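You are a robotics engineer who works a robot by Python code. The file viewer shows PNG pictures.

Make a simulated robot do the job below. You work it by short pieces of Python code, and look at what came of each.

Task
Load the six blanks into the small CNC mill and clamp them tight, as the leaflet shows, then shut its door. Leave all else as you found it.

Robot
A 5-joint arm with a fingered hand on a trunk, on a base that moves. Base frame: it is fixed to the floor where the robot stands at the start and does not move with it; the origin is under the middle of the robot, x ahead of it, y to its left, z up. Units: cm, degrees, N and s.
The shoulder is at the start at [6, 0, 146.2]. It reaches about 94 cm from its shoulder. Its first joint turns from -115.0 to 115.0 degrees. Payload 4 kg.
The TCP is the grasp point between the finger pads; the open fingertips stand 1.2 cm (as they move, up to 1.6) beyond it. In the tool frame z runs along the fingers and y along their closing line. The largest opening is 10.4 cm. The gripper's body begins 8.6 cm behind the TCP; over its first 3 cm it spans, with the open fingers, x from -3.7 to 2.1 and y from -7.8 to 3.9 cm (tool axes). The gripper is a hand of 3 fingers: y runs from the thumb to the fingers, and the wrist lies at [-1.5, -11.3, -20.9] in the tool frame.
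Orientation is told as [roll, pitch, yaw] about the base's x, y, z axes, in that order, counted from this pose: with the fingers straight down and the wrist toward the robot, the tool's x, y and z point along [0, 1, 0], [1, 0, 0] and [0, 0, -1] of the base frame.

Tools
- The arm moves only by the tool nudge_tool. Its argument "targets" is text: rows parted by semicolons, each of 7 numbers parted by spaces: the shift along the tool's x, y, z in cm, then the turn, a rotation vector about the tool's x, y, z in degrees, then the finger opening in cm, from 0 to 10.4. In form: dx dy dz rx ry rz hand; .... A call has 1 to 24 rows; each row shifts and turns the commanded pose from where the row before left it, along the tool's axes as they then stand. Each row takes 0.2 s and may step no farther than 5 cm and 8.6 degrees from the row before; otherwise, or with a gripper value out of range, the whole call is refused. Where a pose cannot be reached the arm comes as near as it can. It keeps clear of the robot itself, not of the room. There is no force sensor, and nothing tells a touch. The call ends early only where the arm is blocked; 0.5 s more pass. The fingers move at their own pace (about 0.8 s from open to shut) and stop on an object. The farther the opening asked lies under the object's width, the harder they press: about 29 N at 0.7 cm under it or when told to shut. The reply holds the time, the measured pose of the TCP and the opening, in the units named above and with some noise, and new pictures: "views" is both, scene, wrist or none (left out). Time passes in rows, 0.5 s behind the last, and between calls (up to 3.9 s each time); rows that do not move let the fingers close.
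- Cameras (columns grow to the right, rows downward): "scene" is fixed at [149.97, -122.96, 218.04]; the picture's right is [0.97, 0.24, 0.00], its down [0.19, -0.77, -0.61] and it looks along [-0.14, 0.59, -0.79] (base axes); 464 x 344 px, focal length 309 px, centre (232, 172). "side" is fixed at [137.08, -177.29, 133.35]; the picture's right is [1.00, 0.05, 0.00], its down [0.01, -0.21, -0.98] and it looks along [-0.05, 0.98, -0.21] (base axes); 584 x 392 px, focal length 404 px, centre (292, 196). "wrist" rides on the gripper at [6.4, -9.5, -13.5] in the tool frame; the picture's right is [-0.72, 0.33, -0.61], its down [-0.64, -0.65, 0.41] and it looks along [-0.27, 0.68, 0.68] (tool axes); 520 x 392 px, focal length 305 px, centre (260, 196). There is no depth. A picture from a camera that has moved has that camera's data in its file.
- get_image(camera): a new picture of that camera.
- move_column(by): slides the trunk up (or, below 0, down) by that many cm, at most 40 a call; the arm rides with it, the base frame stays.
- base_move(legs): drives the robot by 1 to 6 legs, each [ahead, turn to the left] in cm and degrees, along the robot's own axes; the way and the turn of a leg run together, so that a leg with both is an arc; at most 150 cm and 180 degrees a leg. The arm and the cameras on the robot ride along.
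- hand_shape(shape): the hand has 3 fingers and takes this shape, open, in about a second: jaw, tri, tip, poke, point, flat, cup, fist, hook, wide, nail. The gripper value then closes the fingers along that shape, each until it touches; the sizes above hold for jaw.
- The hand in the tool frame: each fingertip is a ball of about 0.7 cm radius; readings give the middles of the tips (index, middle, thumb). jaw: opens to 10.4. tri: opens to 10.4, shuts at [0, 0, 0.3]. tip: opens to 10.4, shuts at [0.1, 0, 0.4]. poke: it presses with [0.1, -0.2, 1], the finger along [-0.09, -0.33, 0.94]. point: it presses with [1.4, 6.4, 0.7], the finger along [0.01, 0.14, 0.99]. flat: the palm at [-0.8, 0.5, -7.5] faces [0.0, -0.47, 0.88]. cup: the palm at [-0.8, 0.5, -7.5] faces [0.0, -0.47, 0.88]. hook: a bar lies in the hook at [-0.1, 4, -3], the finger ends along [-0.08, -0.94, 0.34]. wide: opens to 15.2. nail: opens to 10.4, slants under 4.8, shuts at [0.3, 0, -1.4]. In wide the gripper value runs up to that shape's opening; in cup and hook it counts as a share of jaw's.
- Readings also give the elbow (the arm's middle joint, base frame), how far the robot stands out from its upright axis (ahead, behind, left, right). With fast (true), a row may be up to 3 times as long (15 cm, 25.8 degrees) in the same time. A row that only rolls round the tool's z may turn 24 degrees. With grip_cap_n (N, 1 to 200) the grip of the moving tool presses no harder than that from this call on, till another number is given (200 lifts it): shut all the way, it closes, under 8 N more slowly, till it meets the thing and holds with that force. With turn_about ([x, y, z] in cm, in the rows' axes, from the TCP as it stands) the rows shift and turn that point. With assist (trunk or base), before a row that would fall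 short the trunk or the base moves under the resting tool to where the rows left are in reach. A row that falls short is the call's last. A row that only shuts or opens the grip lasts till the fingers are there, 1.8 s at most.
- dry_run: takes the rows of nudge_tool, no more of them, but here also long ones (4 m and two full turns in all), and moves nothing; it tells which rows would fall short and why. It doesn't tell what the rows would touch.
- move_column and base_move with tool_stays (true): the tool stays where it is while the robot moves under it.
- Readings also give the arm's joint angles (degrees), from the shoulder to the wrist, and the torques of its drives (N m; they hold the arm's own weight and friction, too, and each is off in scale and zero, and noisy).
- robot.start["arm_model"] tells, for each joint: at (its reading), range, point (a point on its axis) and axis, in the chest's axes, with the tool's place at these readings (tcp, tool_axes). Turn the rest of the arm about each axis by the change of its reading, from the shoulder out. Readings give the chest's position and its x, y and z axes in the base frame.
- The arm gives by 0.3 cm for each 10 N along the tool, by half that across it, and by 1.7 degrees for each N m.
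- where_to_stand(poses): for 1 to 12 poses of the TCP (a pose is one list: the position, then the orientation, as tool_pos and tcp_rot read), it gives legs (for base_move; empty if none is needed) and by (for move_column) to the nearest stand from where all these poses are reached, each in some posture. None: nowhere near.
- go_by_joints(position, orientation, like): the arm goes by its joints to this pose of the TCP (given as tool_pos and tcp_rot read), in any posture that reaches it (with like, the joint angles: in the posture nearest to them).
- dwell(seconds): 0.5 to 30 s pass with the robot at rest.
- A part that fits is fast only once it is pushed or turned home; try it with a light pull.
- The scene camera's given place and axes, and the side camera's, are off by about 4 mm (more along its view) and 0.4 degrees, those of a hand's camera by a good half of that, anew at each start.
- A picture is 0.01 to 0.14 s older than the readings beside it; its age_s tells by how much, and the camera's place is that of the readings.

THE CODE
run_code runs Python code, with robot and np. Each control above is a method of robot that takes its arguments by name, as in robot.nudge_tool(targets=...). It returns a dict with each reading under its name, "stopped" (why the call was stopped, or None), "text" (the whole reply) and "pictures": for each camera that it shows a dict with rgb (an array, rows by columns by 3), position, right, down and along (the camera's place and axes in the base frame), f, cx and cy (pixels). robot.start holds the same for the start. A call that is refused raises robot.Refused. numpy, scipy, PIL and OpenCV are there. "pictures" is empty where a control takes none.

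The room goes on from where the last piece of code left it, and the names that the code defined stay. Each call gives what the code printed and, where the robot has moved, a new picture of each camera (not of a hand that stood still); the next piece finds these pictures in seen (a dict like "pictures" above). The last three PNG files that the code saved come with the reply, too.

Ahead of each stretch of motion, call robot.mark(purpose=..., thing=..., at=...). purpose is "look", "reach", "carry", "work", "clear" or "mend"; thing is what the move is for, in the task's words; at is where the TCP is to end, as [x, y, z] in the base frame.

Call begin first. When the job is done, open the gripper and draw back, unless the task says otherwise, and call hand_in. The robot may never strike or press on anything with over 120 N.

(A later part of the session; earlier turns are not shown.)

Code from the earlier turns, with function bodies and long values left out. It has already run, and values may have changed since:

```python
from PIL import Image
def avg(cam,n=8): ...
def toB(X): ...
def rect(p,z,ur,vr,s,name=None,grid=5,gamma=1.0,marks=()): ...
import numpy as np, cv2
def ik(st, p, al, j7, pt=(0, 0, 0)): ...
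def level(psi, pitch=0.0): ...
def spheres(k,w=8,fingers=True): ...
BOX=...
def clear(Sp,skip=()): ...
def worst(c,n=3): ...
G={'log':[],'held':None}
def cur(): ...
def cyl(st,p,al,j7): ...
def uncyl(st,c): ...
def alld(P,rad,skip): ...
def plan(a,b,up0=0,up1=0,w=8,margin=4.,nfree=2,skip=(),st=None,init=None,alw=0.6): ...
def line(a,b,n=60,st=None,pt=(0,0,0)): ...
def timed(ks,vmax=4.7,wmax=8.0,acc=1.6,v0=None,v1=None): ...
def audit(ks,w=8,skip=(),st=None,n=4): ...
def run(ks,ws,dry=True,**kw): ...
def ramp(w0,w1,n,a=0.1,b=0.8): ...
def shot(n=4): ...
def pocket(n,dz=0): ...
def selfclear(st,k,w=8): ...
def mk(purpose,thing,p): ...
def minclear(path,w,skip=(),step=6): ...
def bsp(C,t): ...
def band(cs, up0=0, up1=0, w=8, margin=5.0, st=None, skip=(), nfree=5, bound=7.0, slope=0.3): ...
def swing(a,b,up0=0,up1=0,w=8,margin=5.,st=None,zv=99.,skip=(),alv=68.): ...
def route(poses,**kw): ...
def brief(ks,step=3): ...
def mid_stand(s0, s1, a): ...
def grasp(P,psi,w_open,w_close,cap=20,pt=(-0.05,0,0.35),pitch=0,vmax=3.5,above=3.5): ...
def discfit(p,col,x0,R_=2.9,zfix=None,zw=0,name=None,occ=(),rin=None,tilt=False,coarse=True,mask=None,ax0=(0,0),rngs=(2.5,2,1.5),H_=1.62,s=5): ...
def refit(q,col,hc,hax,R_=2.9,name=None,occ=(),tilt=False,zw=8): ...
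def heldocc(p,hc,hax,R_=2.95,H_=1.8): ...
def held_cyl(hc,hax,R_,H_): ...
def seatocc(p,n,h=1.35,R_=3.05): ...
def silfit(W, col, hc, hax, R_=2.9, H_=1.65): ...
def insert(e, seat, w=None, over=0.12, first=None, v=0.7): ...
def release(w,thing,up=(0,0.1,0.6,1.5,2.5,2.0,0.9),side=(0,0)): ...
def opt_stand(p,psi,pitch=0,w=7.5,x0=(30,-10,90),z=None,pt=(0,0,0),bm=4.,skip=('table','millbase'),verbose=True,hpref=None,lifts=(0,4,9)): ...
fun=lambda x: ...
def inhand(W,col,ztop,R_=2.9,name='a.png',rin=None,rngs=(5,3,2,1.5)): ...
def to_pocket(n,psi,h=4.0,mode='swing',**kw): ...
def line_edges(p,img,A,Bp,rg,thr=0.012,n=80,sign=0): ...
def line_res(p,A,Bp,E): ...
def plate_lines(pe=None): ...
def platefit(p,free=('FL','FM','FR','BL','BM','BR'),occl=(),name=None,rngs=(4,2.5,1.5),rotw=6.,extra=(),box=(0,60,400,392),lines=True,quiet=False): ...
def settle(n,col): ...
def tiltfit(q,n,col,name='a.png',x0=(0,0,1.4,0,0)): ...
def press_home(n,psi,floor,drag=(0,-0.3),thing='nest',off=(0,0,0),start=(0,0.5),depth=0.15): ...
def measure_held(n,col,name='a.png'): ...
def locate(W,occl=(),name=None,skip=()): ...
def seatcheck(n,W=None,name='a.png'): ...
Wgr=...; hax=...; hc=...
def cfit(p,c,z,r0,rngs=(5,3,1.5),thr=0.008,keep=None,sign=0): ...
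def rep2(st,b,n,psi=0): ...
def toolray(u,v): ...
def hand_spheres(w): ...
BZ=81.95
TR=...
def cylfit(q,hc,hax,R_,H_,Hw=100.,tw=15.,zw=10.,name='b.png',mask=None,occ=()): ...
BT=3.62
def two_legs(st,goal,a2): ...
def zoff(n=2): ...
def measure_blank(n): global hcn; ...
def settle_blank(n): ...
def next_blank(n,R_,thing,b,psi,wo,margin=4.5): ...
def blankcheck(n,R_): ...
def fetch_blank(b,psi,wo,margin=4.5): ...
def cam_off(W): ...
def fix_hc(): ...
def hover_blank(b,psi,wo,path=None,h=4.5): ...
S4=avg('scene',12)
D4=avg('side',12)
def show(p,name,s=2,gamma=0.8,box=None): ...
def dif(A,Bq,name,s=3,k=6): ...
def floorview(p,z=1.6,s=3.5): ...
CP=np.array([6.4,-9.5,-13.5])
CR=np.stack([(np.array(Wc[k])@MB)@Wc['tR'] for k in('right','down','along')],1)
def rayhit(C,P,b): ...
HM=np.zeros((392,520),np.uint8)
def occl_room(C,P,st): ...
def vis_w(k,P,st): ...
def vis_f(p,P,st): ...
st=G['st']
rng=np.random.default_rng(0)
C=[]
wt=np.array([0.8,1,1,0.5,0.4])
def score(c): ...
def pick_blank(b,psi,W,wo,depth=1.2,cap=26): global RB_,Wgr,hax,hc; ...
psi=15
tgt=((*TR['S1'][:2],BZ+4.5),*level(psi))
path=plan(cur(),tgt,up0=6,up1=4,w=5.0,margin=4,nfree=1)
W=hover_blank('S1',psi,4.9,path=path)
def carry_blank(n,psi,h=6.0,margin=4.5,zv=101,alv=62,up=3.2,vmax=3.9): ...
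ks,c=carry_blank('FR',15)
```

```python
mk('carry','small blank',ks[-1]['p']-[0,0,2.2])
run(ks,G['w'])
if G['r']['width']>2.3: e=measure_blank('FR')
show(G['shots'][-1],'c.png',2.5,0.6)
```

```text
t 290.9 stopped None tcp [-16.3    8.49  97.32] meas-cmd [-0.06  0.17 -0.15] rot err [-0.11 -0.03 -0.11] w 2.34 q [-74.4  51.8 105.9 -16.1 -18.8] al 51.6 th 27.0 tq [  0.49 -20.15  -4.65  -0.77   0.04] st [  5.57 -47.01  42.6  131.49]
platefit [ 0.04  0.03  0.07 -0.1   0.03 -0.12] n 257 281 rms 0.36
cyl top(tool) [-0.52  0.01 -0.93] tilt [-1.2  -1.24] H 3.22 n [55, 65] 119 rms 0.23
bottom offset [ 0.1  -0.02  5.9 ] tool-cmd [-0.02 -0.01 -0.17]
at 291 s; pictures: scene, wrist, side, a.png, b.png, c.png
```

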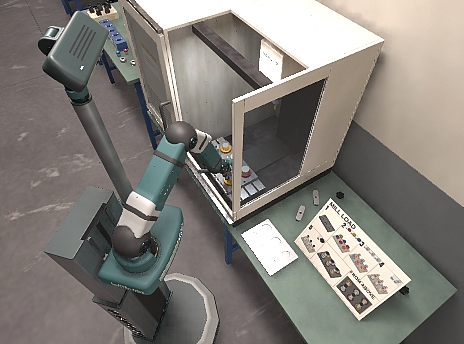

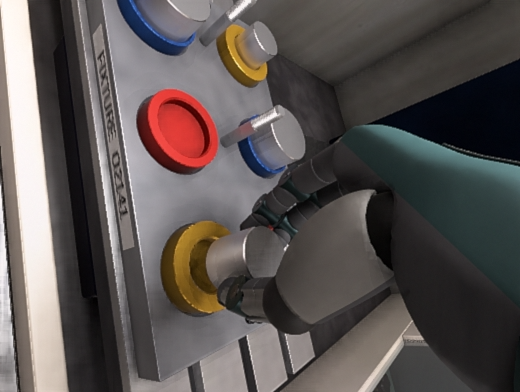

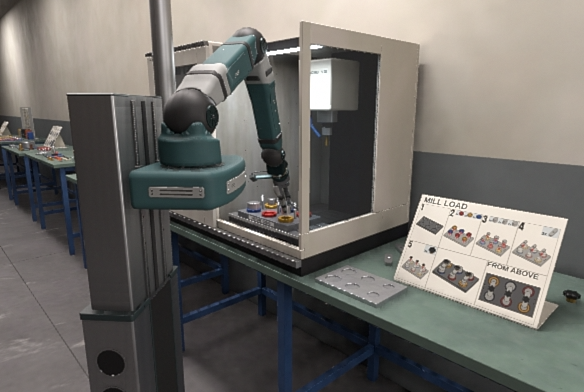

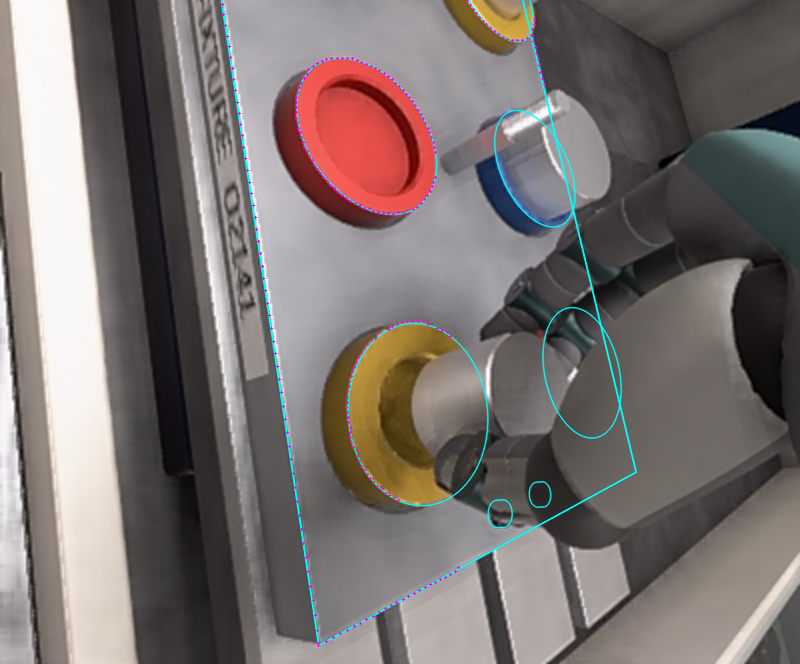

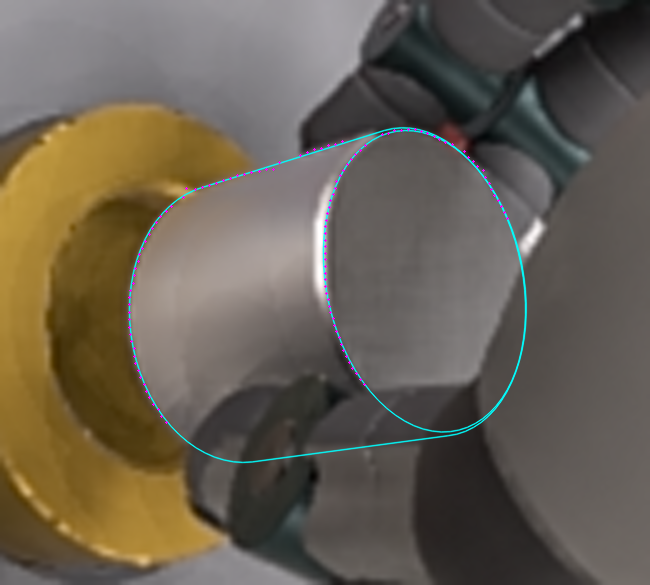

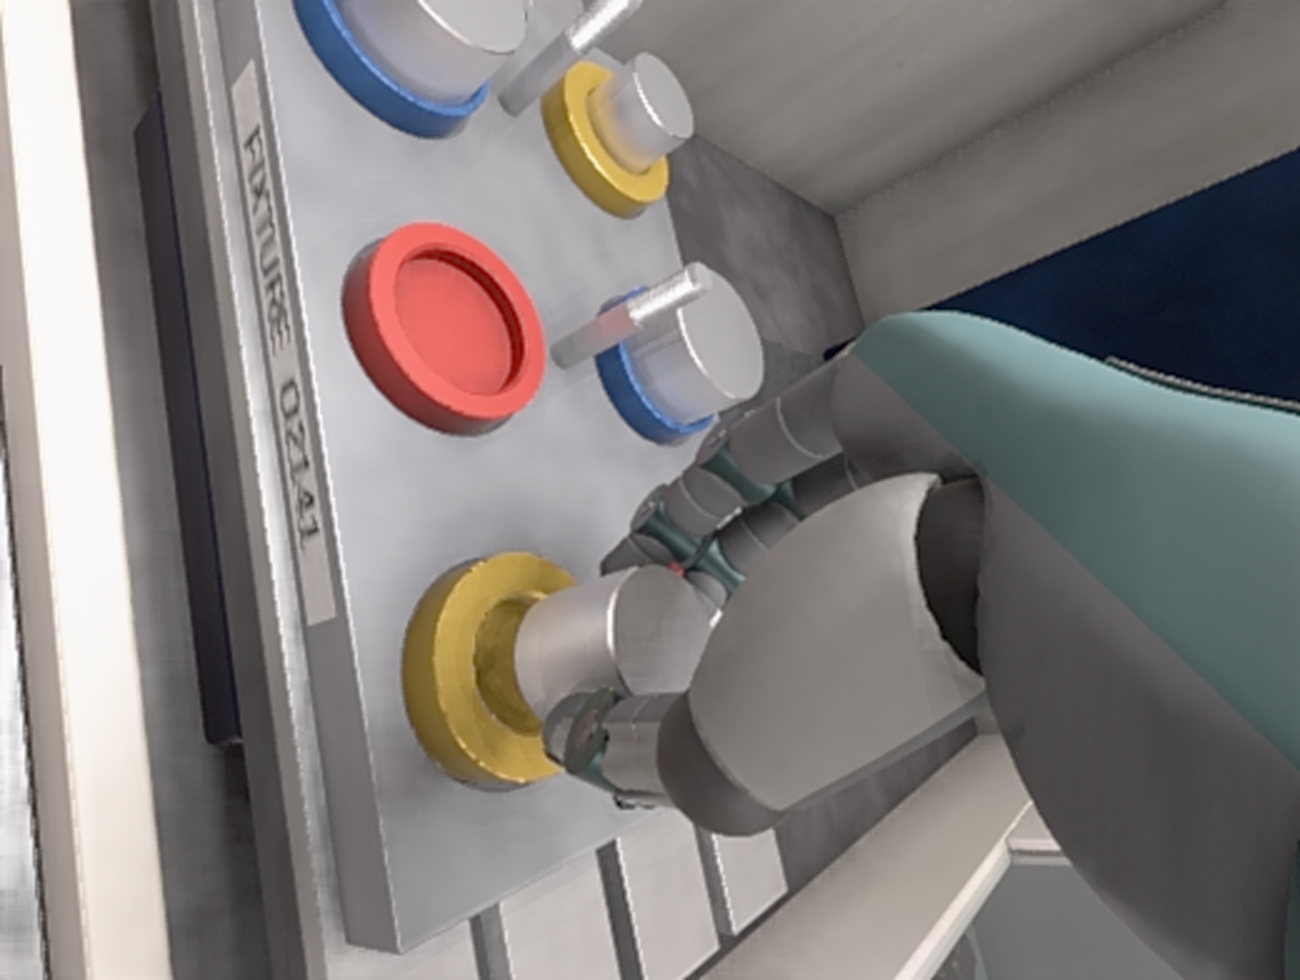

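```python
insert(e,3.8,over=0,first=0.9)
settle_blank('FR'); print(G['r']['fingertips'])
```

```text
t 292.1 stopped None tcp [-16.27   8.5   95.22] meas-cmd [ 0.07  0.17 -0.14] rot err [-0.11 -0.03 -0.19] w 2.34 q [-74.5  54.8 104.5 -17.8 -18.8] al 51.5 th 27.1 tq [  0.45 -18.98  -3.3   -0.42  -0.05] st [  5.57 -47.01  42.6  131.49]
platefit [ 0.12  0.04 -0.02 -0.07 -0.15  0.07] n 212 234 rms 0.29
top by hand [-0.04  0.02  3.82] tool-cmd [ 0.01  0.08 -0.15]
disc [-16.11   8.68  96.23] tilt [-0.85 -1.95] n 72 77 rms 0.18
top seen [-0.05  0.06  3.82]
[[0.5, 2.01, 0.39], [-1.19, 1.8, 0.44], [-0.04, -2.16, 0.32]]
at 292 s; pictures: scene, wrist, side, c.png
```

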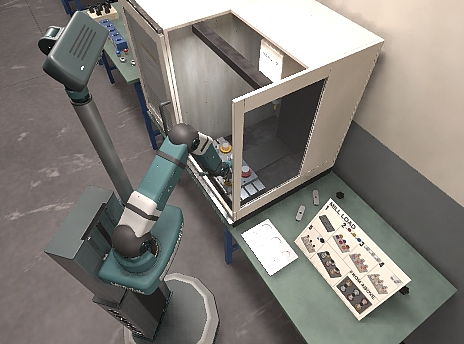

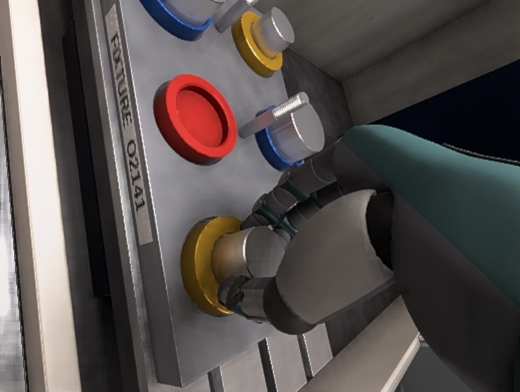

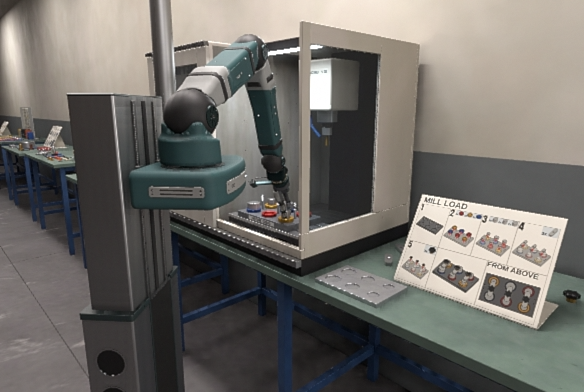

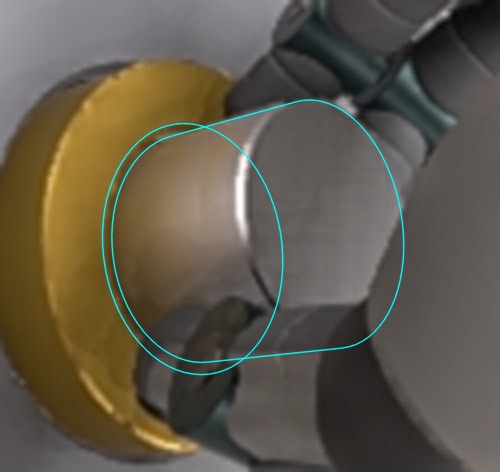

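```python
release(2*RB_+0.35,'small blank',up=(0,0,0.15,0.6,1.3,1.8,1.8,1.2,0.5))
q=blankcheck('FR',1.7); show(G['shots'][-1],'c.png',2.5,0.55)
S6=avg('scene',12)
rect(S6,84,(-55,5),(-5,70),12,'a.png',grid=10,gamma=0.6)
```

```text
t 295.2 stopped None tcp [-16.26   8.37 102.56] meas-cmd [ 0.08  0.04 -0.15] rot err [-0.17  0.05 -0.19] w 3.83 q [-74.6  44.  108.7 -11.1 -18.7] al 51.6 th 27.2 tq [  0.9  -18.37  -5.27  -0.67   0.05] st [  5.57 -47.01  42.6  131.49]
platefit [-0.04  0.07  0.04 -0.04 -0.09 -0.11] n 315 338 rms 0.35
top height if centred [3.57] (95, 0.39)
at 295 s; pictures: scene, wrist, side, b.png, c.png, a.png
```

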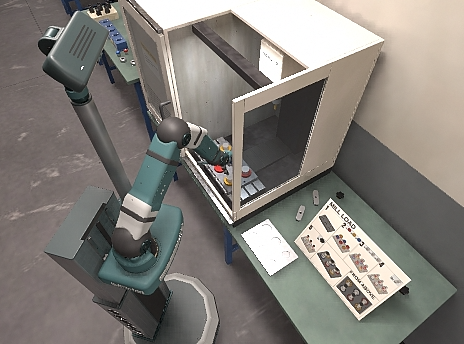

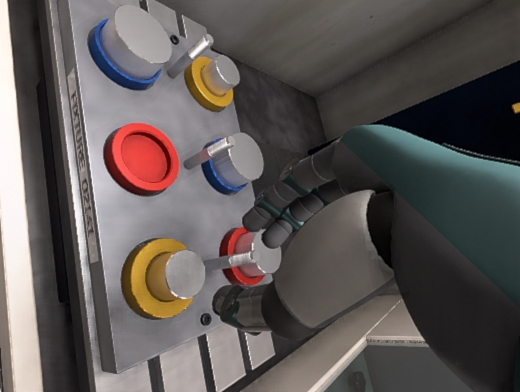

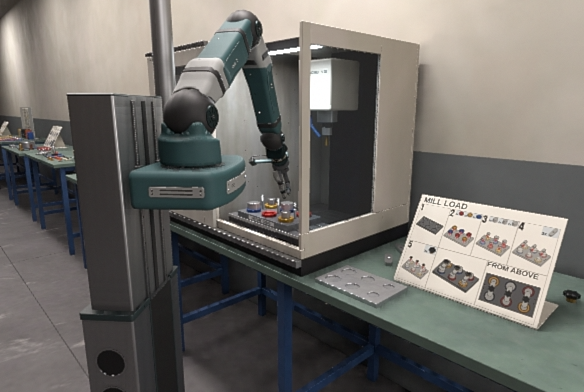

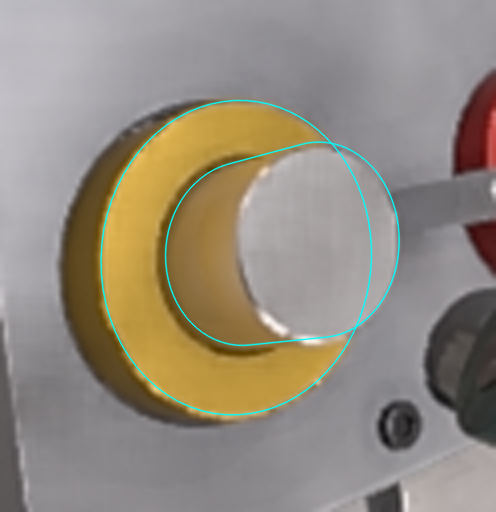

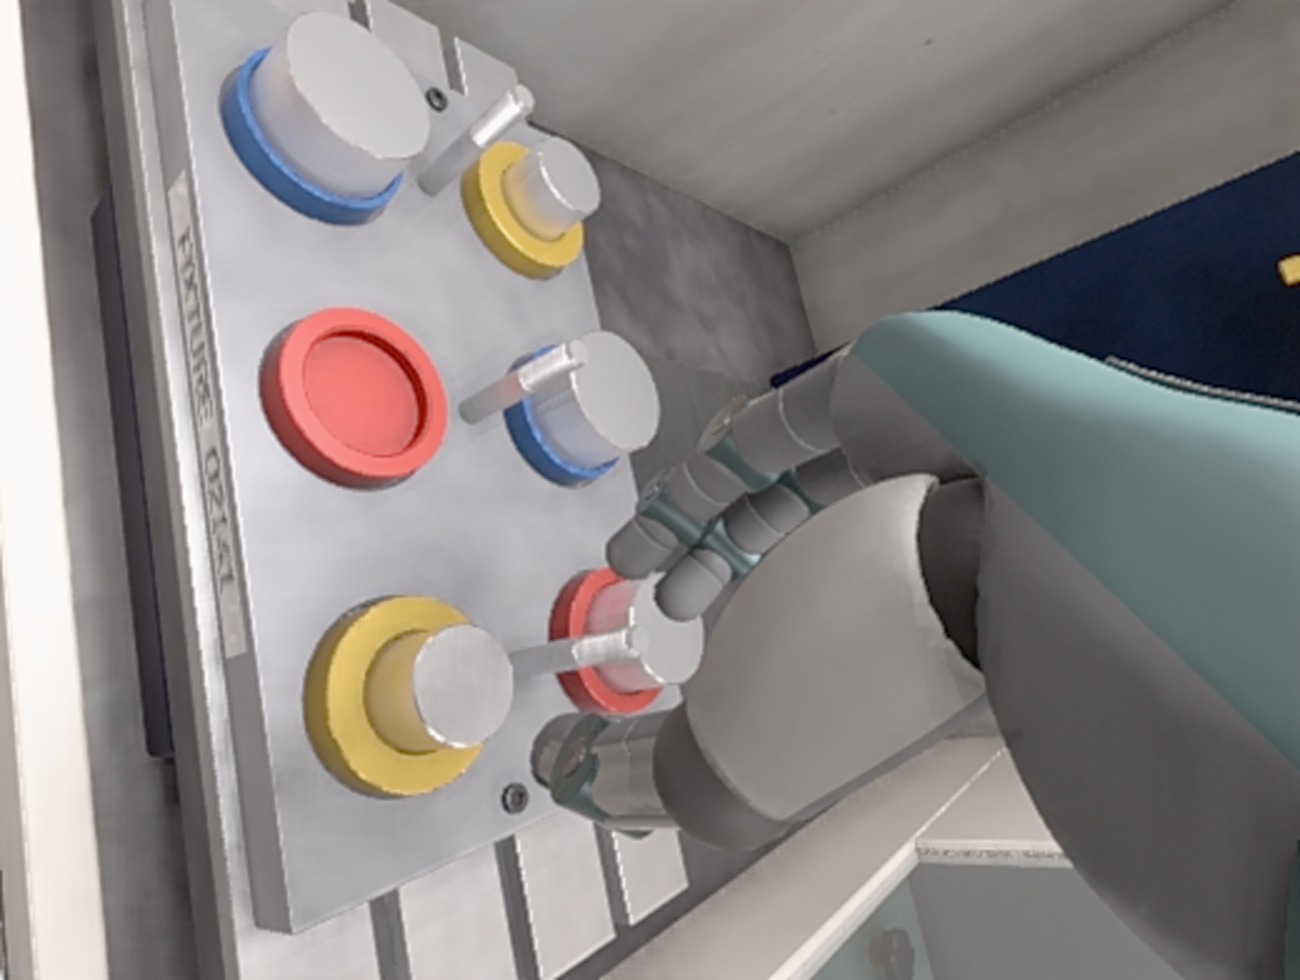

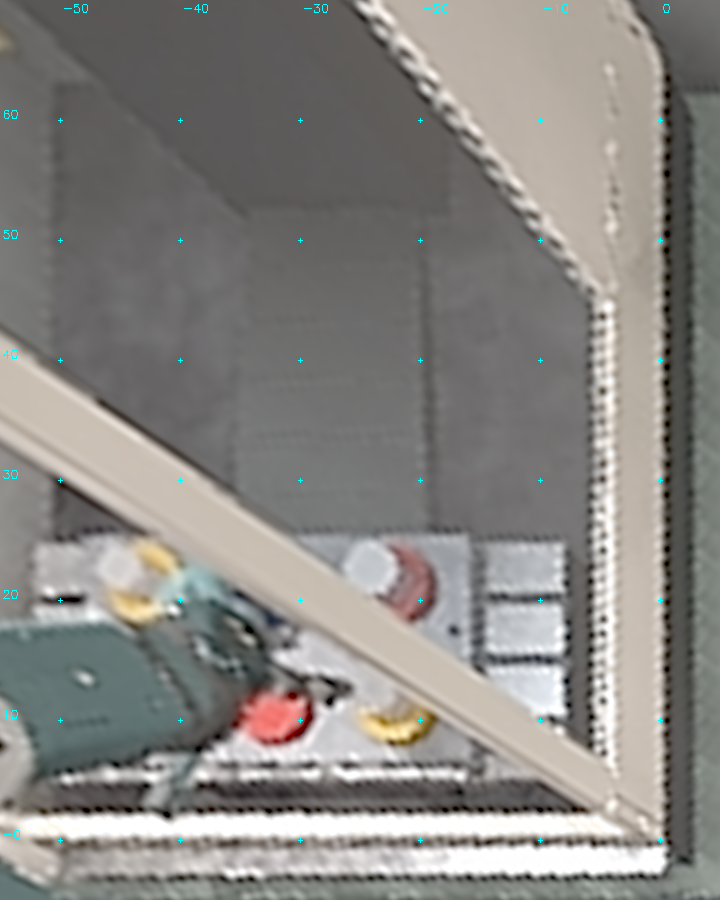

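```python
LEGS=[(u-2,u+2,v-2,v+2,0,74) for u in(-100.5,-12.5,73.5) for v in(4,62)]+[(u-1.5,u+1.5,4,62,15,19) for u in(-100.5,-12.5,73.5)]
def occl2(C,P,st):
    o=occl_room(C,P,st)
    for b in LEGS: o|=rayhit(C,P,b)
    return o
U,V=np.meshgrid(np.arange(-200,160,1.),np.arange(68,-160,-1.)); FQ=np.stack([U.ravel(),V.ravel(),U.ravel()*0+2],1)
cov=np.zeros(len(FQ),int)
for p in (S4,D4):
    cov+=vis_f(p,FQ,st)&~occl2(toB(p['position']),FQ,st)
looks=[s for s in G['shots'] if s['t']>275]
for s in looks:
    kk=dict(p=s['tp'],R=s['tR']); cov+=vis_w(kk,FQ,st)&~occl2(s['tp']+s['tR']@CP,FQ,st)
im=np.clip(cov.reshape(U.shape)*120,0,255).astype(np.uint8); im=cv2.resize(im,None,fx=3.5,fy=3.5,interpolation=0); im=np.dstack([im]*3).copy()
f=lambda u,v:(int((u+200)*3.5),int((68-v)*3.5))
cv2.rectangle(im,f(-104,66),f(79,-3),(0,255,255),1); cv2.circle(im,f(*st[:2]),int(27*3.5),(255,255,0),1)
for u in range(-200,160,40): cv2.putText(im,str(u),f(u,-158),0,0.4,(255,0,0))
for v in range(-160,70,40): cv2.putText(im,str(v),f(-200,v),0,0.4,(255,0,0))
Image.fromarray(im).save('a.png'); print([s['t'] for s in looks])
show(looks[0],'b.png',3,0.6,box=(0,0,520,300)); show(looks[1],'c.png',3.5,0.5,box=(0,0,400,392))
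```

```text
[276.8, 280.1, 283.2, 285.7, 290.9, 292.1, 295.2]
at 295 s; pictures: a.png, b.png, c.png
```

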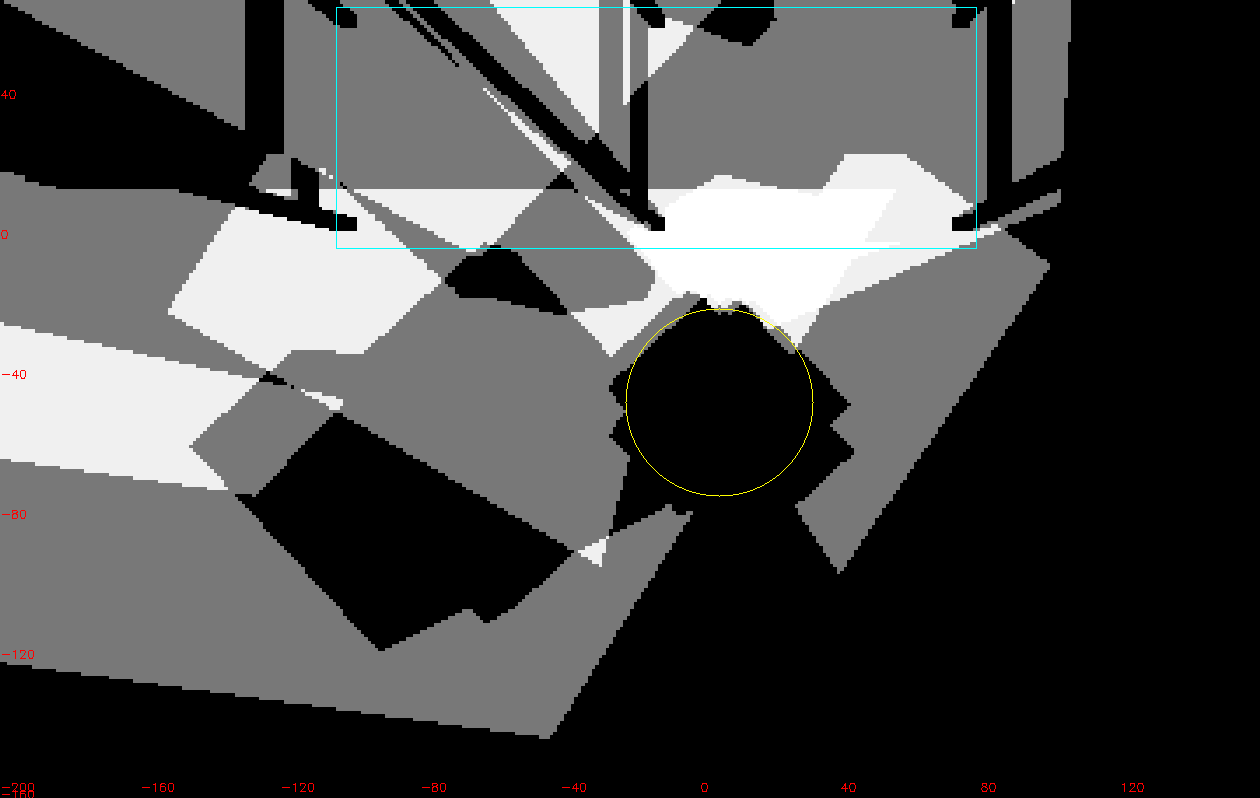

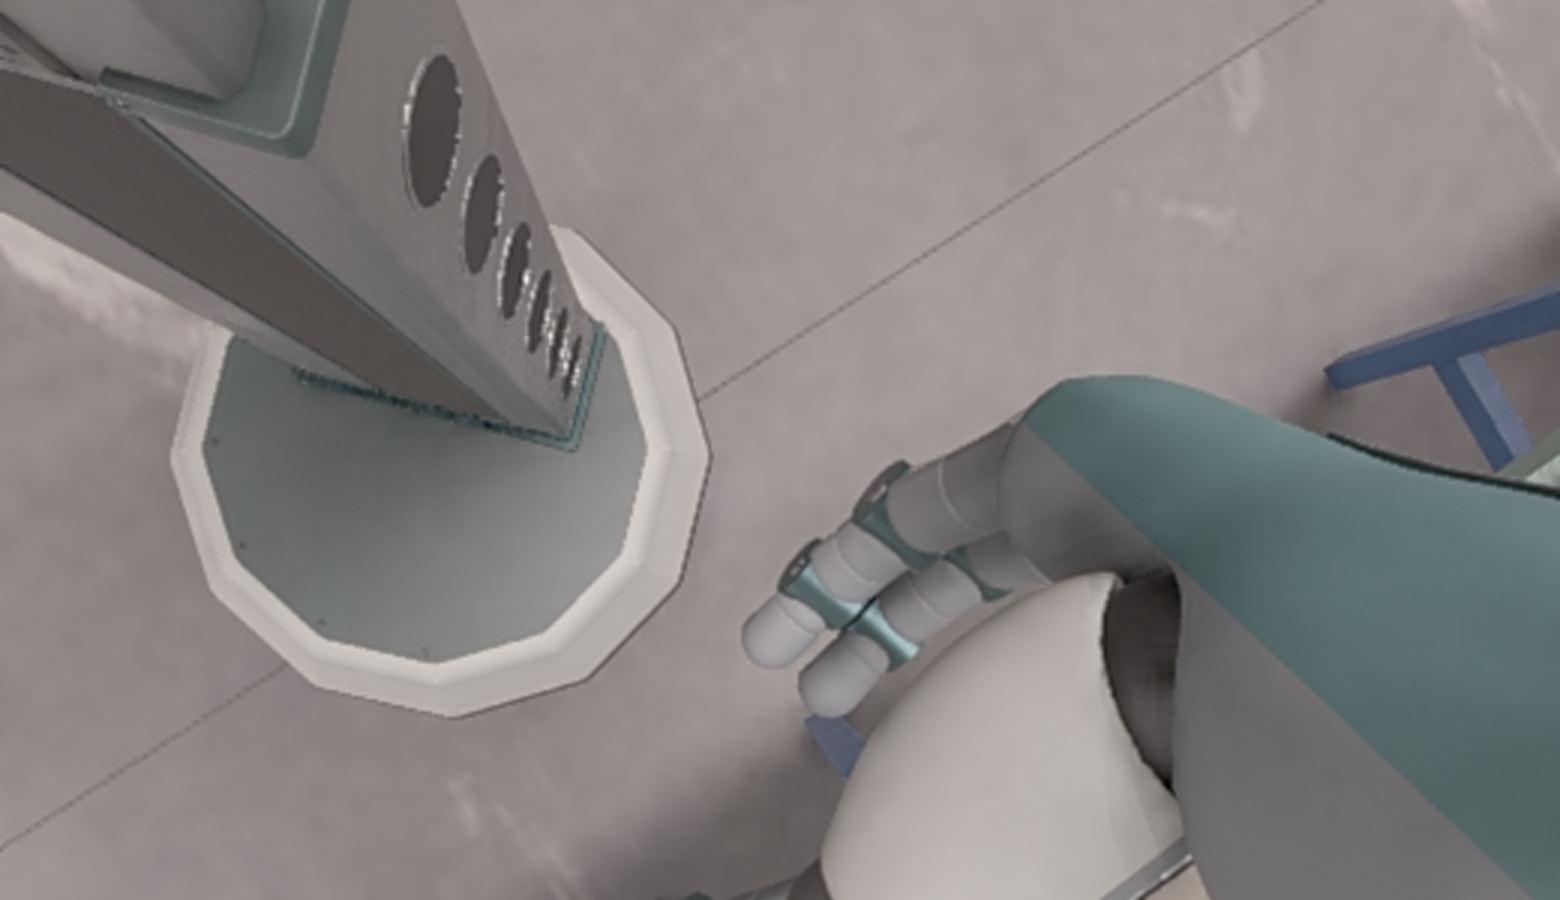

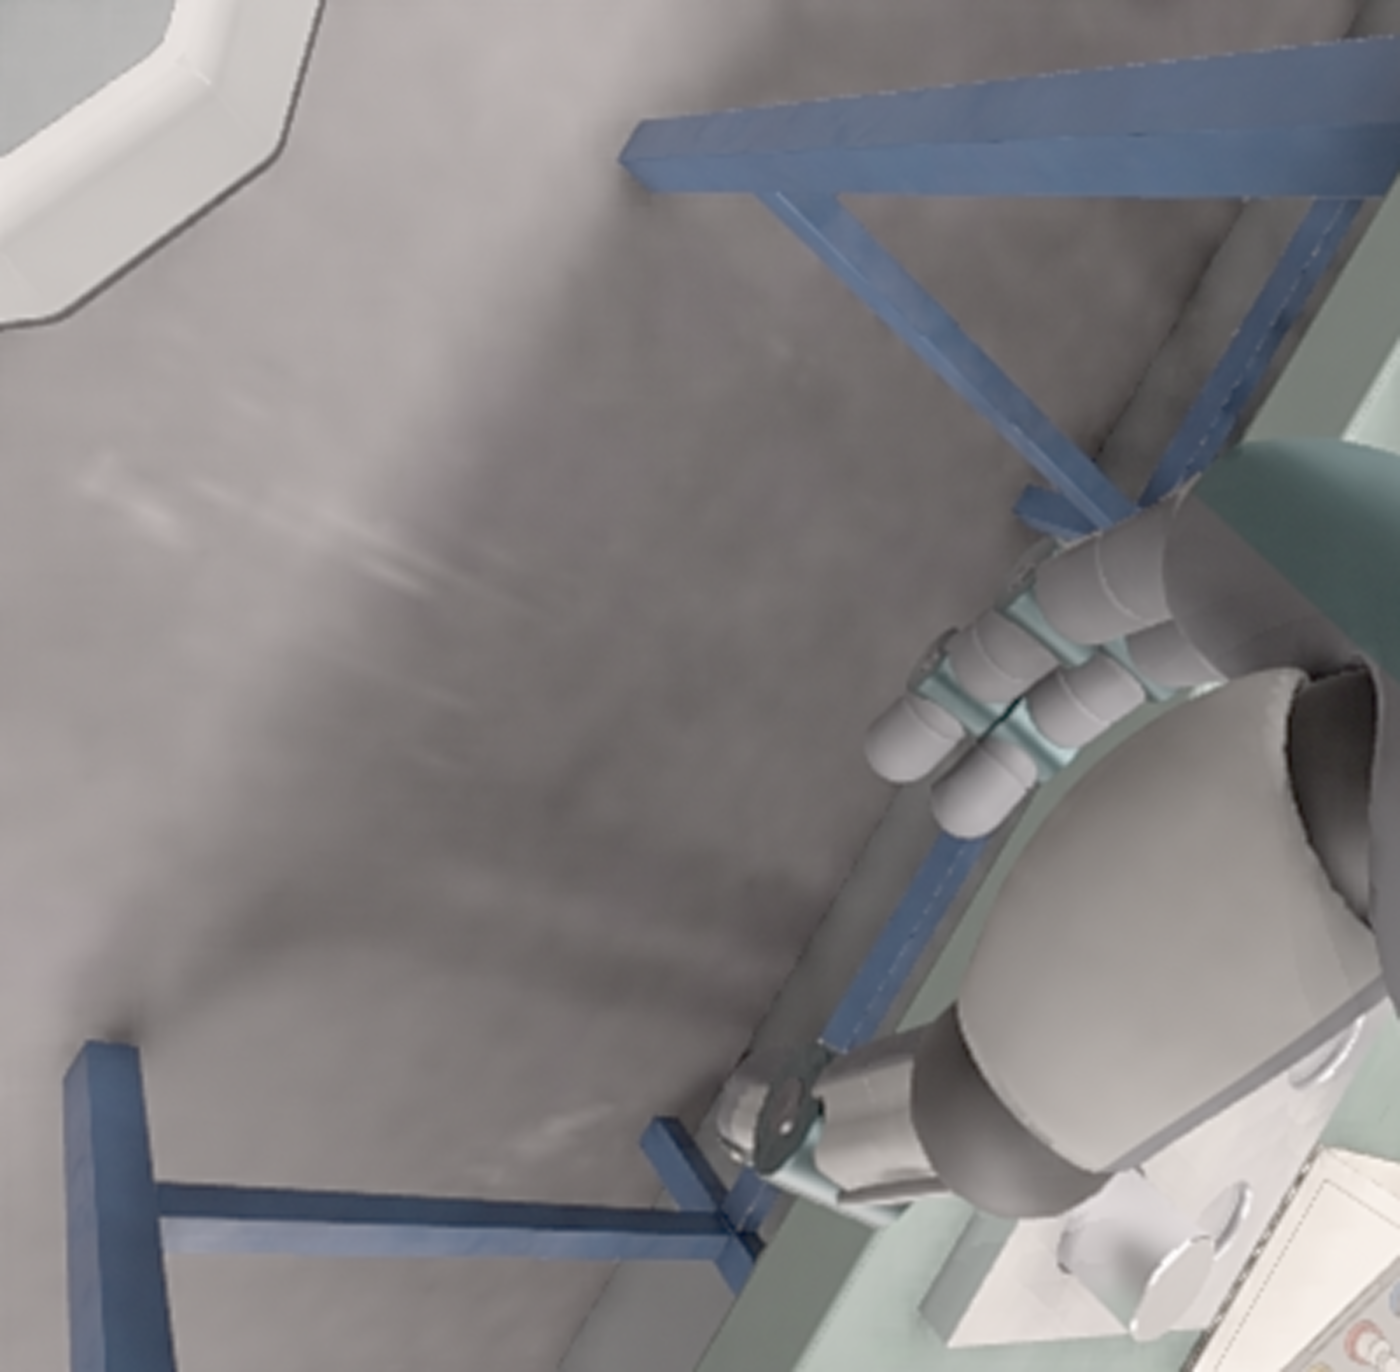

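```python
sel=((FQ[:,0]%3==0)&(FQ[:,1]%3==0)&(cov==0)); FP=FQ[sel]
dd=np.linalg.norm(FP[:,:2]-[-10,-8],axis=1); pri=np.exp(-dd/70)/(dd+20)
pri[np.linalg.norm(FP[:,:2]-st[:2],axis=1)<35]=0; pri[(FP[:,1]<-47)&(abs(FP[:,0]-10)<30)]*=0.2; pri/=pri.sum()
MP=np.array([[u,v,86] for u in np.arange(-47,-28,2.) for v in np.arange(24,33,1.)])
def vis_m(k):
    C_=k['p']+k['R']@CP; Q=(MP-C_)@(k['R']@CR); z=np.maximum(Q[:,2],1e-3); x=260+305*Q[:,0]/z; y=196+305*Q[:,1]/z
    ok=(Q[:,2]>1)&(x>4)&(x<516)&(y>4)&(y<388); ok[ok]&=HM[y[ok].astype(int),x[ok].astype(int)]==0
    for n in ('plate','bBL','bBM','lbody','rwall'): ok&=~rayhit(C_,MP,BOX[n])
    return ok.mean()
c0=cyl(st,*cur()); print(c0)
def opt(score,start,n=1500):
    c=np.array(start,float); sc=score(c)
    for it in range(n):
        c2=c+rng.normal(0,1,5)*[4,1.5,3,4,6]*rng.choice([0.4,1,2]); s2=score(c2)
        if s2>sc: c,sc=c2,s2
    return c,sc
def feas(c,m=5):
    k=uncyl(st,c)
    if not k['ok'] or k['lim']<6 or k['q'][0]<-91 or k['D']>68: return None
    Sp=spheres(k,4)
    if alld(Sp[:,:3],Sp[:,3],()).min()<m or selfclear(st,k,4)<3: return None
    return k
def sm(c):
    k=feas(c,3.5); return -9 if k is None else vis_m(k)-0.012*np.linalg.norm((c-c0)*wt)
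c,sc=opt(sm,c0+[4,0,8,10,0]); k=uncyl(st,c); print('mill',c.round(0),vis_m(k),k['p'],k['q']); cm=c
def sf(c):
    k=feas(c); return -9 if k is None else (vis_w(k,FP,st)&~occl2(k['p']+k['R']@CP,FP,st))@pri-0.001*np.linalg.norm((c-cm)*wt)
for s0 in ([126,33,100,90,-70],[126,33,100,100,60],[126,33,100,110,0],[126,31,85,75,-60],[126,40,115,100,-90]):
    c,sc=opt(sf,s0,700); k=uncyl(st,c); v=vis_w(k,FP,st)&~occl2(k['p']+k['R']@CP,FP,st); print(c.round(0),round(sc,2),'cover %.2f'%(v@pri),'patch a %.2f'%v[(FP[:,0]<-35)&(FP[:,0]>-80)&(abs(FP[:,1]+10)<10)].mean(),k['p'],k['q'])
```

```text
[117.18  57.64 102.71  51.6  -18.7 ]
mill [119.  72. 110.  67. -11.] 0.8888888888888888 [-24.93  19.72 110.3 ] [-75.91  62.98  49.48  44.89 -11.48]
[130.  42.  83.  57. -46.] 0.2 cover 0.25 patch a 1.00 [-16.93 -11.28  83.49] [-89.79  67.85 119.96 -40.75 -45.71]
[133.  29.  96. 121. -19.] 0.31 cover 0.37 patch a 0.08 [ -9.62 -22.16  96.36] [-90.15  55.58 107.73  47.31 -18.95]
[132.  25. 105. 120. -22.] 0.32 cover 0.37 patch a 0.16 [ -6.62 -24.35 105.11] [-88.99  38.96 120.71  50.44 -22.15]
[125.  38.  87.  50. -63.] 0.19 cover 0.24 patch a 1.00 [-11.63 -11.9   86.61] [-85.94  66.96 131.71 -58.74 -62.68]
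[123.  43. 117. 130. -83.] 0.43 cover 0.48 patch a 0.00 [-13.75  -6.9  116.82] [-85.16  49.66  74.78  95.57 -82.93]
at 295 s; pictures: none, as the robot has not moved
```

```python
k=uncyl(st,np.array([119,71,112,68,-12.])); print(vis_m(k),k['p'],k['D'])
path=plan(cur(),(k['p'],68,-12.),up0=3,w=4,margin=4,nfree=0); ks=timed(path); m=audit(ks,4)
if m>2.5:
    mk('mend','look for the dropped blank',k['p']); run(ks,G['w'])
    W=shot(6); show(W,'a.png',2.5,0.5)
```

```text
0.8888888888888888 [-24.44  19.15 112.  ] 65.77402646622416
rows 7 ok True lim 36.2 Dmax 65.8 self 7.7 [('rwall', (3.2, 1, 17)), ('stud3', (4.7, 0, 44)), ('bFR', (6.8, 0, 34)), ('head', (6.9, 6, 21))]
t 297.8 stopped None tcp [-24.6   19.14 111.84] meas-cmd [-0.16 -0.02 -0.16] rot err [ 0.05  0.08 -0.03] w 3.75 q [-76.2  60.1  52.2  45.6 -11.9] al 67.9 th 28.8 tq [  1.34 -23.74  -8.65  -0.4   -0.05] st [  5.57 -47.01  42.6  131.49]
at 298 s; pictures: scene, wrist, side, a.png
```

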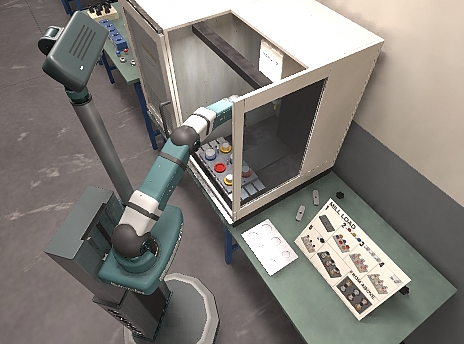

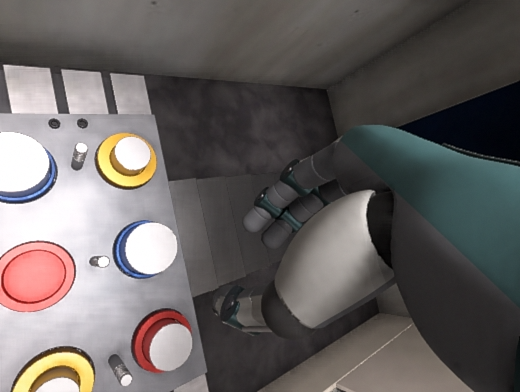

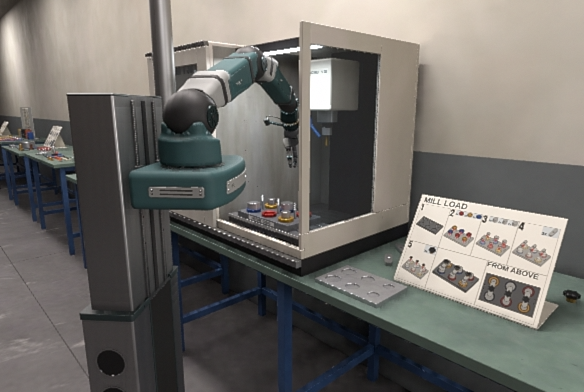

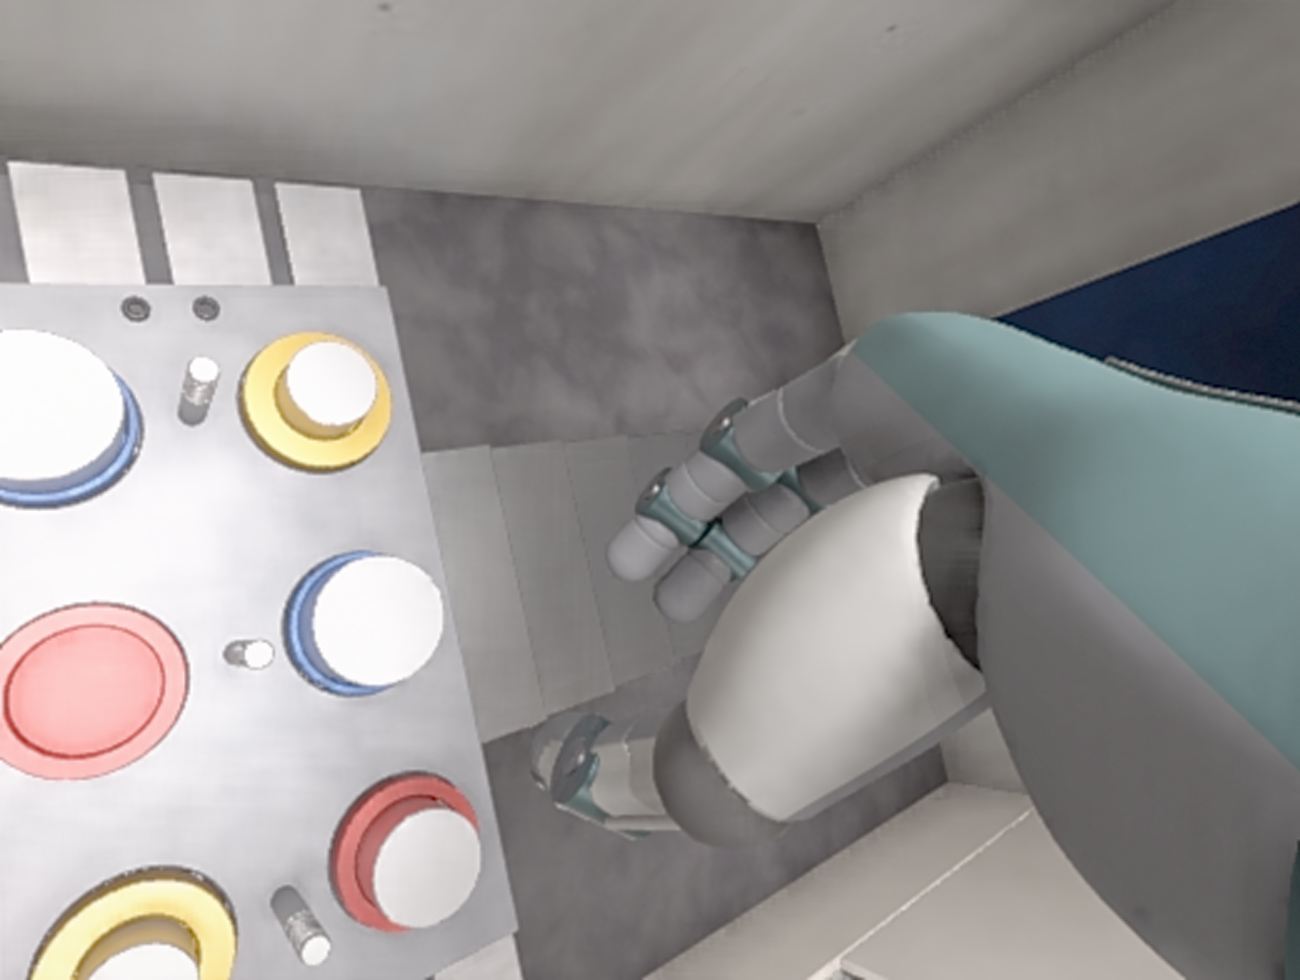

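```python
Wtop=G['shots'][-1]
pa=(FP[:,0]<-35)&(FP[:,0]>-80)&(abs(FP[:,1]+10)<10); pb=(FP[:,1]>3)&(FP[:,0]>-90)&(FP[:,0]<-10); pc=(FP[:,0]<-35)&(FP[:,0]>-135)&(FP[:,1]<-45)&(FP[:,1]>-118)
c0=cyl(st,*cur()); res=[]
for t in C:
    if t[1][0]<85: continue
    k=t[3]; v=vis_w(k,FP,st)&~occl2(k['p']+k['R']@CP,FP,st); res.append((v[pa].mean()*1.2+v[pb].mean()+v[pc].mean()*0.8+v@pri-0.006*np.linalg.norm((t[1]-c0)*wt),t[1],v[pa].mean(),v[pb].mean(),v[pc].mean(),v@pri))
res.sort(key=lambda t:-t[0])
for r_ in res[:10]: print(round(r_[0],2),r_[1].round(0),np.round(r_[2:],2))
```

```text
2.07 [133.  36.  83.  61.  -5.] [1.   0.93 0.   0.22]
2.03 [132.  33.  77.  53.  26.] [1.   0.93 0.   0.23]
2.01 [131.  32.  77.  64.  -2.] [1.   0.92 0.   0.21]
2.0 [134.  35.  75.  58.  18.] [1.   0.92 0.   0.22]
1.98 [128.  38.  83.  54. -29.] [1.   0.85 0.   0.21]
1.96 [131.  37.  74.  57.  25.] [0.97 0.91 0.   0.22]
1.94 [127.  34.  78.  59. -13.] [1.   0.85 0.   0.2 ]
1.91 [123.  36.  79.  65. -37.] [1.   0.81 0.   0.19]
1.9 [135.  31.  74.  56.  50.] [1.   0.87 0.   0.21]
1.9 [133.  33.  67.  56.  29.] [1.   0.87 0.   0.21]
at 298 s; pictures: none, as the robot has not moved
```

```python
k=uncyl(st,np.array([130,35,84,61,-8.])); print(k['p'],k['q'])
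path=route([cur(),(uncyl(st,np.array([124,44,106,70,-10.]))['p'],70,-10.),(k['p'],61,-8.)],w=4,margin=5,nfree=3); ks=timed(path); m=audit(ks,4); brief(ks,2)
if m>3.5:
    mk('mend','look for the dropped blank',k['p']); run(ks,ramp(G['w'],5.6,len(ks),0.3,0.9))
    W=shot(6); show(W,'a.png',2.5,0.6); Image.fromarray(floorview(W)).save('b.png')
```

```text
[-12.51 -16.13  84.  ] [-85.76  66.53 128.82 -44.35  -8.  ]
rows 14 ok True lim 16.2 Dmax 64.3 self 4.7 [('rwall', (3.6, 0, 13)), ('millbase', (6.7, 9, 44)), ('head', (8.3, 0, 21)), ('bar', (9.3, 0, 17))]
[[-24, 18, 112, 68, -76], [-22, 11, 110, 69, -77], [-19, 3, 108, 69, -79], [-16, -5, 104, 68, -81], [-14, -10, 97, 66, -83], [-13, -14, 89, 63, -84], [-13, -16, 85, 61, -86]]
t 300.9 stopped None tcp [-12.48 -16.21  83.99] meas-cmd [ 0.03 -0.08 -0.01] rot err [-0.13  0.02 -0.12] w 5.5 q [-86.1  66.7 129.  -44.7  -7.7] al 61.0 th 38.7 tq [  0.12 -16.02   0.77  -0.57   0.  ] st [  5.57 -47.01  42.6  131.49]
at 301 s; pictures: scene, wrist, side, a.png, b.png
```

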